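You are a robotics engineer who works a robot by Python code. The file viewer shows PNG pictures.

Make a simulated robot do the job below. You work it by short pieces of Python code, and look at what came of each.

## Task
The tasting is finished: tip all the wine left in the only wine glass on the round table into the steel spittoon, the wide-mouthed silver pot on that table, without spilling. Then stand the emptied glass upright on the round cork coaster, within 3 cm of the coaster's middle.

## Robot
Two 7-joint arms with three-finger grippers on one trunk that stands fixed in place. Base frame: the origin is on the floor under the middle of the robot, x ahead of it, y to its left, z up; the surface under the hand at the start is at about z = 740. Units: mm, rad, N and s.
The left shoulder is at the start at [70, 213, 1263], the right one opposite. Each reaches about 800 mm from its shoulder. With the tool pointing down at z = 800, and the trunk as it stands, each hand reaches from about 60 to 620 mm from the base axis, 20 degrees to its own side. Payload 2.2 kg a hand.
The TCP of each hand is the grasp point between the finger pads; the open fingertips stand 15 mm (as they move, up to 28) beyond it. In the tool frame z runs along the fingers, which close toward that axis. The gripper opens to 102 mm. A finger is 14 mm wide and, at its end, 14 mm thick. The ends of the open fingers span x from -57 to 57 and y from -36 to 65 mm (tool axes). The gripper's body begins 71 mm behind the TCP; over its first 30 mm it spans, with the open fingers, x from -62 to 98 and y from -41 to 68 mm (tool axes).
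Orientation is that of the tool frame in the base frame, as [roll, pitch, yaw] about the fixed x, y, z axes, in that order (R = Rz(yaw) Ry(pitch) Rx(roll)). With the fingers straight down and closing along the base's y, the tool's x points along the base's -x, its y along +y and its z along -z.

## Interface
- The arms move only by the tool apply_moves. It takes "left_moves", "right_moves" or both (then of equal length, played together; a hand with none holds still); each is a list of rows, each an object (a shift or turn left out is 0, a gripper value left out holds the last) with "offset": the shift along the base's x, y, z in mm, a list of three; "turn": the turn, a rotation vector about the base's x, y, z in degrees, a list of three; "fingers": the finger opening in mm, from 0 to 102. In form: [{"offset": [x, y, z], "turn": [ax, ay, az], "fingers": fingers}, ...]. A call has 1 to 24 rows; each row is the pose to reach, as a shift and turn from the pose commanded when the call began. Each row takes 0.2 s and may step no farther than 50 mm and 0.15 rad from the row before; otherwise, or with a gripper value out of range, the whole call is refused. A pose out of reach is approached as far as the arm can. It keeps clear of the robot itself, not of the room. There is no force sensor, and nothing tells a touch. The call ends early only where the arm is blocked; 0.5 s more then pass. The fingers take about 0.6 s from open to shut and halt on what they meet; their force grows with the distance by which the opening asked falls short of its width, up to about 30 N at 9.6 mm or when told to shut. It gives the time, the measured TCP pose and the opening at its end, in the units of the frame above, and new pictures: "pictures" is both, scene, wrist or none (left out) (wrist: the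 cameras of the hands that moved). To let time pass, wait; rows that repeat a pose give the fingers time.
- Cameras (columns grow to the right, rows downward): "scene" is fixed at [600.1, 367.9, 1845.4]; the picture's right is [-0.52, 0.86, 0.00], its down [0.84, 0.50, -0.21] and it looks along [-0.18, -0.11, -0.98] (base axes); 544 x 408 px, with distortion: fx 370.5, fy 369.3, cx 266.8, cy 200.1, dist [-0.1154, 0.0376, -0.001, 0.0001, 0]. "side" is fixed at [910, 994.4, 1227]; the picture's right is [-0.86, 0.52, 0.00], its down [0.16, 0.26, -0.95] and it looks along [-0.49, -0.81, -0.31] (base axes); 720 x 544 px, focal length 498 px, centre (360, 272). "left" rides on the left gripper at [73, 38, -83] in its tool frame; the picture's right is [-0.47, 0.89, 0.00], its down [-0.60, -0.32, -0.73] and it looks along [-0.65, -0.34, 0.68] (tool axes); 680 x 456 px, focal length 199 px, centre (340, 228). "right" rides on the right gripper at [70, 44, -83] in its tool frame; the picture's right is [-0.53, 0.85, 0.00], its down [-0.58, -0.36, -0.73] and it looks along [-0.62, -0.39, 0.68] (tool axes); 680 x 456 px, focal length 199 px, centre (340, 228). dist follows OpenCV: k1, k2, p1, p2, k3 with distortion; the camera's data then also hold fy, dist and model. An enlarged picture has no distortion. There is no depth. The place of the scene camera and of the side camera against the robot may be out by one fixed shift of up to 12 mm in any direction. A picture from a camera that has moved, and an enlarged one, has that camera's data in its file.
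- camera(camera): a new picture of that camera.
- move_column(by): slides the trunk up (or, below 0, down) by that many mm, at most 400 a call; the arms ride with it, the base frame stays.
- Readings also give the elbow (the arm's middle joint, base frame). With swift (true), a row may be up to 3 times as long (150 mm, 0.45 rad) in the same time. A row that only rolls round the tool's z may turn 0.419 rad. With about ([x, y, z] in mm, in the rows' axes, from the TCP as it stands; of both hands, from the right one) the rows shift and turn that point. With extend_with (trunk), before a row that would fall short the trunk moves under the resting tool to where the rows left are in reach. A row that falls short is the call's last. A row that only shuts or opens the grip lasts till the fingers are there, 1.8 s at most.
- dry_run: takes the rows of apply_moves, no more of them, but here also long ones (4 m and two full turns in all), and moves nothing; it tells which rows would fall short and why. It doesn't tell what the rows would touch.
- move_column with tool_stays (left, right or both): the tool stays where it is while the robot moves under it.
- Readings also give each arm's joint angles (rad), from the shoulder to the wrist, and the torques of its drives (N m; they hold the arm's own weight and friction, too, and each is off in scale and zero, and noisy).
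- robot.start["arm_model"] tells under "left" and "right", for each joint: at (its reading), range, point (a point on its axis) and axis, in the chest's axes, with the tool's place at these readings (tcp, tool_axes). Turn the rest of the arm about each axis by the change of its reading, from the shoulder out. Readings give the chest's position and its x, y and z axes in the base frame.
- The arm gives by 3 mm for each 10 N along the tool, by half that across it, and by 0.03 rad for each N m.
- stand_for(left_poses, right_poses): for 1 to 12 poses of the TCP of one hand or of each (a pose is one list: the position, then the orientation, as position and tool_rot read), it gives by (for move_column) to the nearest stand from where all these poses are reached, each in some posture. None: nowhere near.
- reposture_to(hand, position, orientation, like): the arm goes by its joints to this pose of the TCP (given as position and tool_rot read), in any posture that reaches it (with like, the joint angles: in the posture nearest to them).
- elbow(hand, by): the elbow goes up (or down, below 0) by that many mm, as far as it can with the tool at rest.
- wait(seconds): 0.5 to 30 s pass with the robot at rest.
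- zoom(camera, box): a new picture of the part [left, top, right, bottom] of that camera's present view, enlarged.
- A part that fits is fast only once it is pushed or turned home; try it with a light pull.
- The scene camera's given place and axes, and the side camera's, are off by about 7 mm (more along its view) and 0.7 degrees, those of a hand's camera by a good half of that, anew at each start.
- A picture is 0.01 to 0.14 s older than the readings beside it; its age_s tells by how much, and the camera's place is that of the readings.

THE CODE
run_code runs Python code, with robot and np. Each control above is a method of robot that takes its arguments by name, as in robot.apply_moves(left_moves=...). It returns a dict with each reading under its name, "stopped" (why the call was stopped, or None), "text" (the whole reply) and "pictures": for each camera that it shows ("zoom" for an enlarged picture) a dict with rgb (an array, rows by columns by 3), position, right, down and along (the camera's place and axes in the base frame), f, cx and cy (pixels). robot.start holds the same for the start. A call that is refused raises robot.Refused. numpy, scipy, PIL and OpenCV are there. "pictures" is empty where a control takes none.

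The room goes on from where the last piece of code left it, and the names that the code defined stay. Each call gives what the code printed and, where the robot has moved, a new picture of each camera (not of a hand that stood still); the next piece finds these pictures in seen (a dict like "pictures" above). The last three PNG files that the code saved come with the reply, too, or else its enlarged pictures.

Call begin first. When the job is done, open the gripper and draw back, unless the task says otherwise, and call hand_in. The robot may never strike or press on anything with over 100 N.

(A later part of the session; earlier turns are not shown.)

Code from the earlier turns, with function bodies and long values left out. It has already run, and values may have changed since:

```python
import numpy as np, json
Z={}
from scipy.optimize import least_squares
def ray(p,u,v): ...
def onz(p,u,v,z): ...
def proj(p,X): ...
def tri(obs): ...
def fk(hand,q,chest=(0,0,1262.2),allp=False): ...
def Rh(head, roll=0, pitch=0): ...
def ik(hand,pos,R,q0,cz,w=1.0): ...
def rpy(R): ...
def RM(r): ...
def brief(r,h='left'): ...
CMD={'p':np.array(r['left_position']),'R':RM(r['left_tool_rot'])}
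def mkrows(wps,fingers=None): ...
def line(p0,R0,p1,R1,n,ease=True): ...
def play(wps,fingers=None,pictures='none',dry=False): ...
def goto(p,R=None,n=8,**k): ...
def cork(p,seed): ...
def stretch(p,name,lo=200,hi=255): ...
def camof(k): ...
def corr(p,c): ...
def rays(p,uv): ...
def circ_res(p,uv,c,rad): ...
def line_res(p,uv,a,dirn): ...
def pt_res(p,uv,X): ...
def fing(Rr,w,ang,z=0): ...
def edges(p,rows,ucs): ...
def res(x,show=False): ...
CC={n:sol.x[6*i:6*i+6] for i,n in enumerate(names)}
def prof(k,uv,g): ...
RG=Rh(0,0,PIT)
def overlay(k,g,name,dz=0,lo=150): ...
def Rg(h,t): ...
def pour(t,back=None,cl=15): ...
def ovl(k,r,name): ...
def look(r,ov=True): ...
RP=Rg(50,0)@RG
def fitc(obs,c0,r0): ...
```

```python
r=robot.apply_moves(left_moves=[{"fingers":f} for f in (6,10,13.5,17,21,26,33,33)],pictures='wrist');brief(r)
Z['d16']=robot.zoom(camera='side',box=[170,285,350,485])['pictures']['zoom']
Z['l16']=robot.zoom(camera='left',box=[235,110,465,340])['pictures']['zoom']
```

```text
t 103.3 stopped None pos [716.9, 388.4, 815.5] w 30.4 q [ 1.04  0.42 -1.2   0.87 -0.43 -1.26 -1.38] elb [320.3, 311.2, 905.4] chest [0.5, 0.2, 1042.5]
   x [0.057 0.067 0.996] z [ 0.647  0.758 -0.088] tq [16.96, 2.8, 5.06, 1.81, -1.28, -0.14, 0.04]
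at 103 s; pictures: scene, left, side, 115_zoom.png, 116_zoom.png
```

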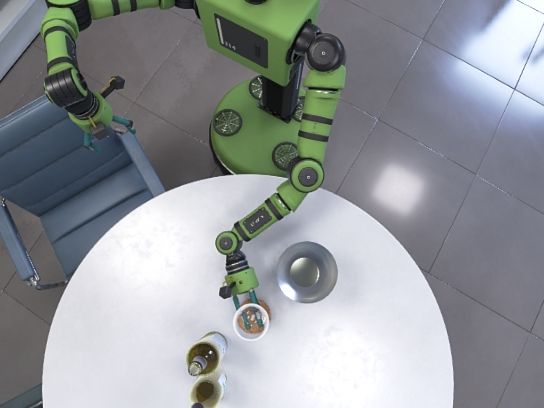

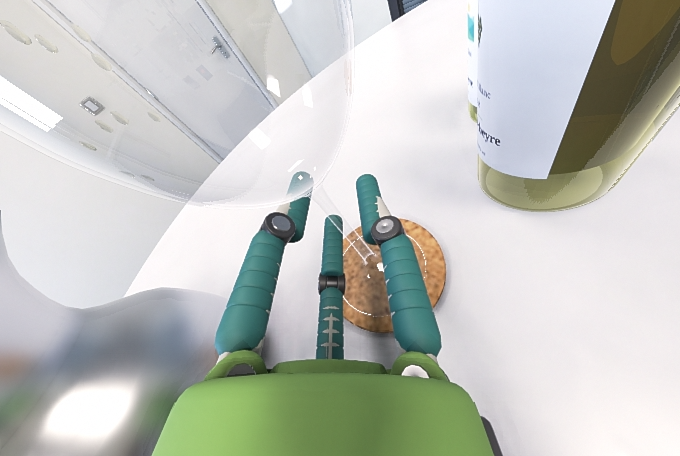

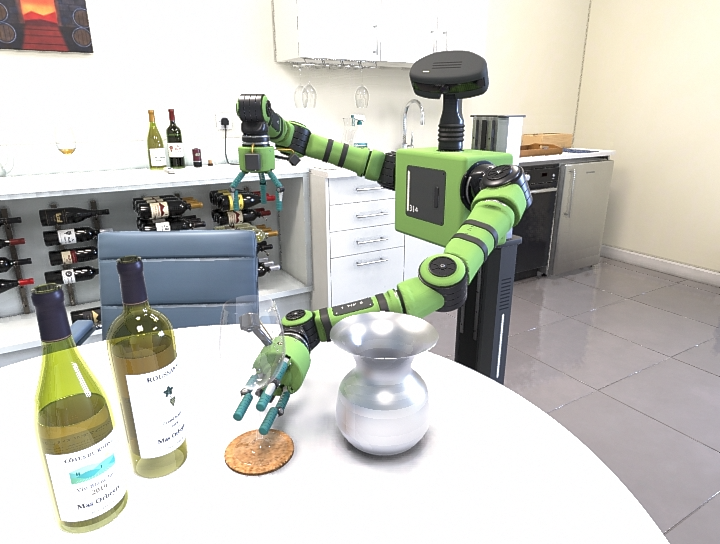

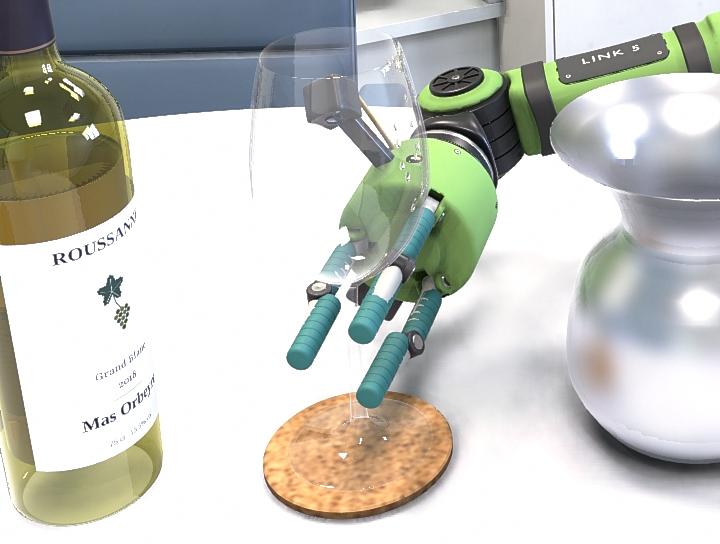

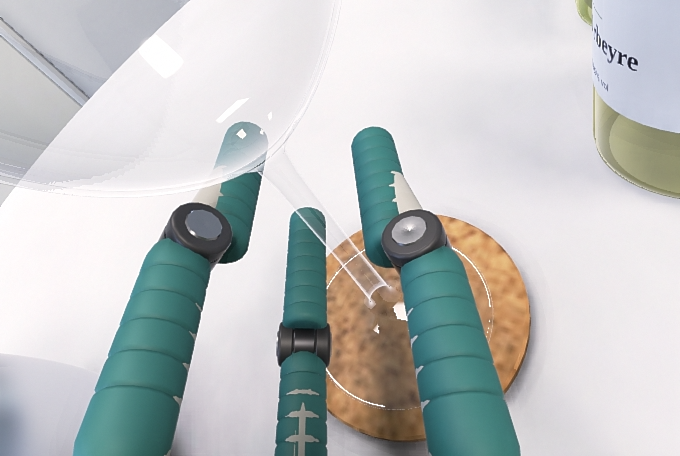

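```python
d=np.array([np.cos(np.radians(50)),np.sin(np.radians(50)),0]);L=np.array([-d[1],d[0],0])
p0=CMD['p'].copy();p1=p0-15*d+1.5*L;p2=p0-95*d+1.5*L+[0,0,4]
w=line(p0,RP,p1,RP,4)+line(p1,RP,p2,RP,10)
t=play(w,dry=True)
if 'every row' in t:
    r=play(w)
    w=line(CMD['p'],RP,[590,190,930],Rg(15,0)@RG,14)
    t=play(w,dry=True)
    if 'every row' in t:
        r=play(w)
        r=robot.apply_moves(left_moves=[{"fingers":102}]*3);brief(r)
        r=robot.wait(seconds=2)
Z['d17']=robot.zoom(camera='side',box=[170,280,480,500])['pictures']['zoom']
Z['s17']=robot.zoom(camera='scene',box=[150,190,370,360])['pictures']['zoom']
Z['d18']=robot.zoom(camera='side',box=[200,395,320,485])['pictures']['zoom']
```

```text
every row is in reach
t 106.5 stopped None pos [655.9, 317.2, 819.3] w 30.4 q [ 0.95  0.48 -1.24  1.31 -0.44 -1.62 -1.44] elb [303.0, 327.5, 888.7] chest [0.5, 0.2, 1042.3]
   x [0.057 0.067 0.996] z [ 0.645  0.759 -0.088] tq [14.63, 2.38, 6.36, 2.42, -1.43, -0.14, 0.03]
every row is in reach
t 109.7 stopped None pos [590.8, 191.2, 929.9] w 30.4 q [ 1.    0.72 -1.24  2.11 -0.3  -1.56 -1.72] elb [280.1, 392.0, 915.4] chest [0.5, 0.2, 1042.3]
   x [0.087 0.023 0.996] z [ 0.961  0.261 -0.09 ] tq [12.53, 1.72, 7.9, 2.31, -1.28, 0.27, -0.01]
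t 110.8 stopped None pos [589.7, 189.4, 928.6] w 100.1 q [ 1.    0.72 -1.24  2.11 -0.3  -1.56 -1.73] elb [281.9, 390.6, 916.9] chest [0.5, 0.2, 1042.3]
   x [0.087 0.023 0.996] z [ 0.961  0.261 -0.09 ] tq [11.94, 2.19, 7.74, 2.03, -1.33, 0.36, 0.04]
at 113 s; pictures: scene, left, side, 124_zoom.png, 125_zoom.png, 126_zoom.png
```

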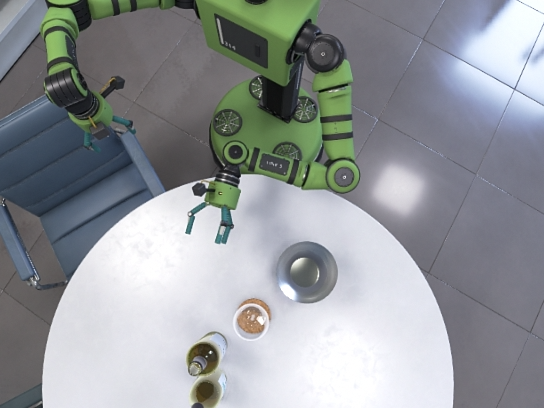

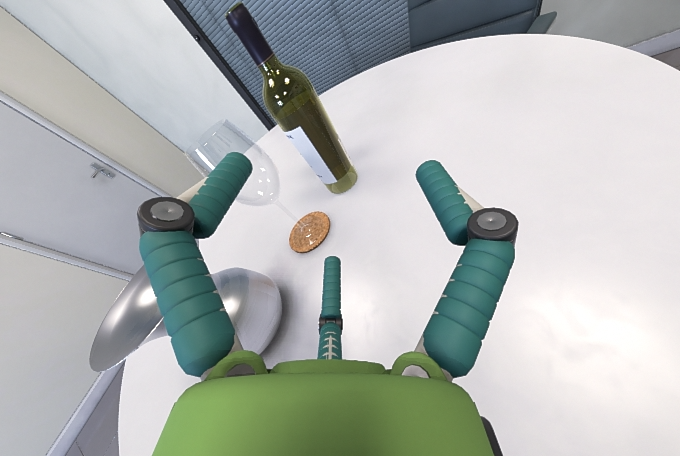

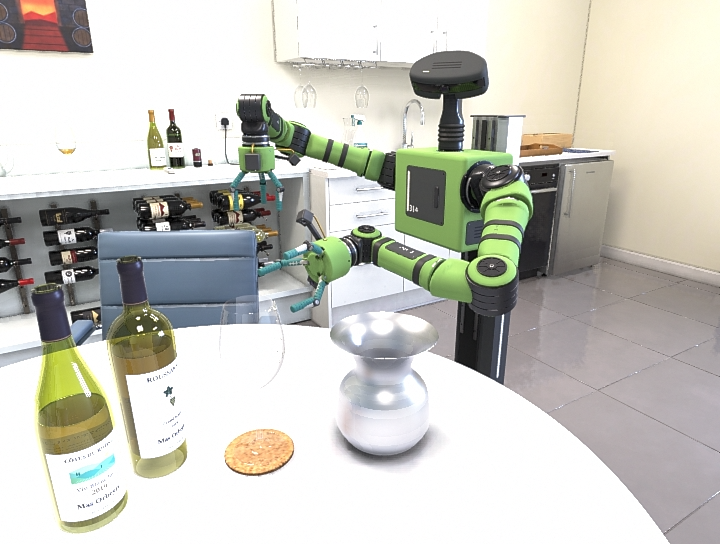

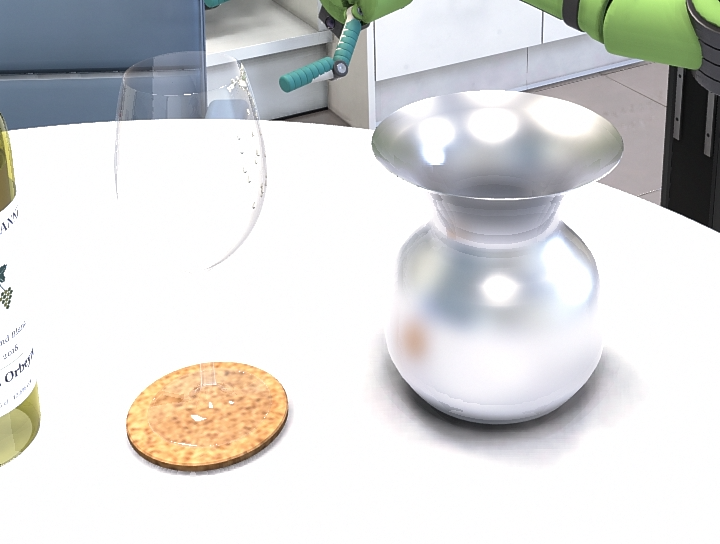

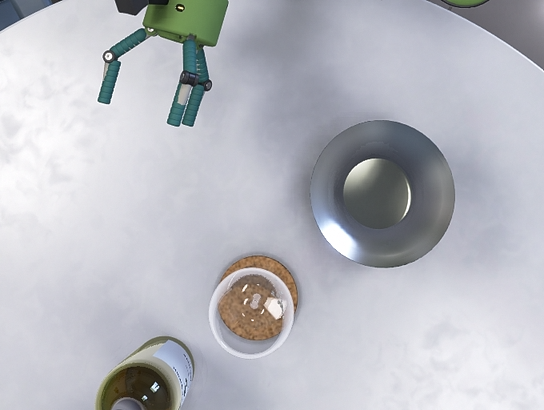

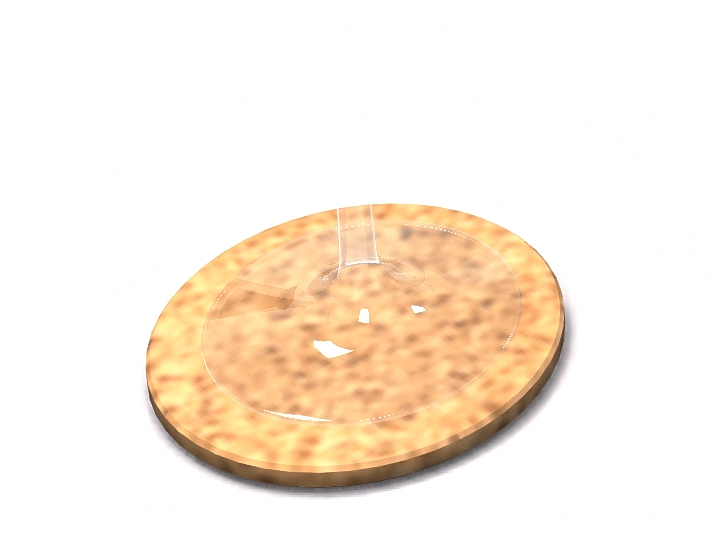

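Request:
hand_in()

```text
Handed in.
```

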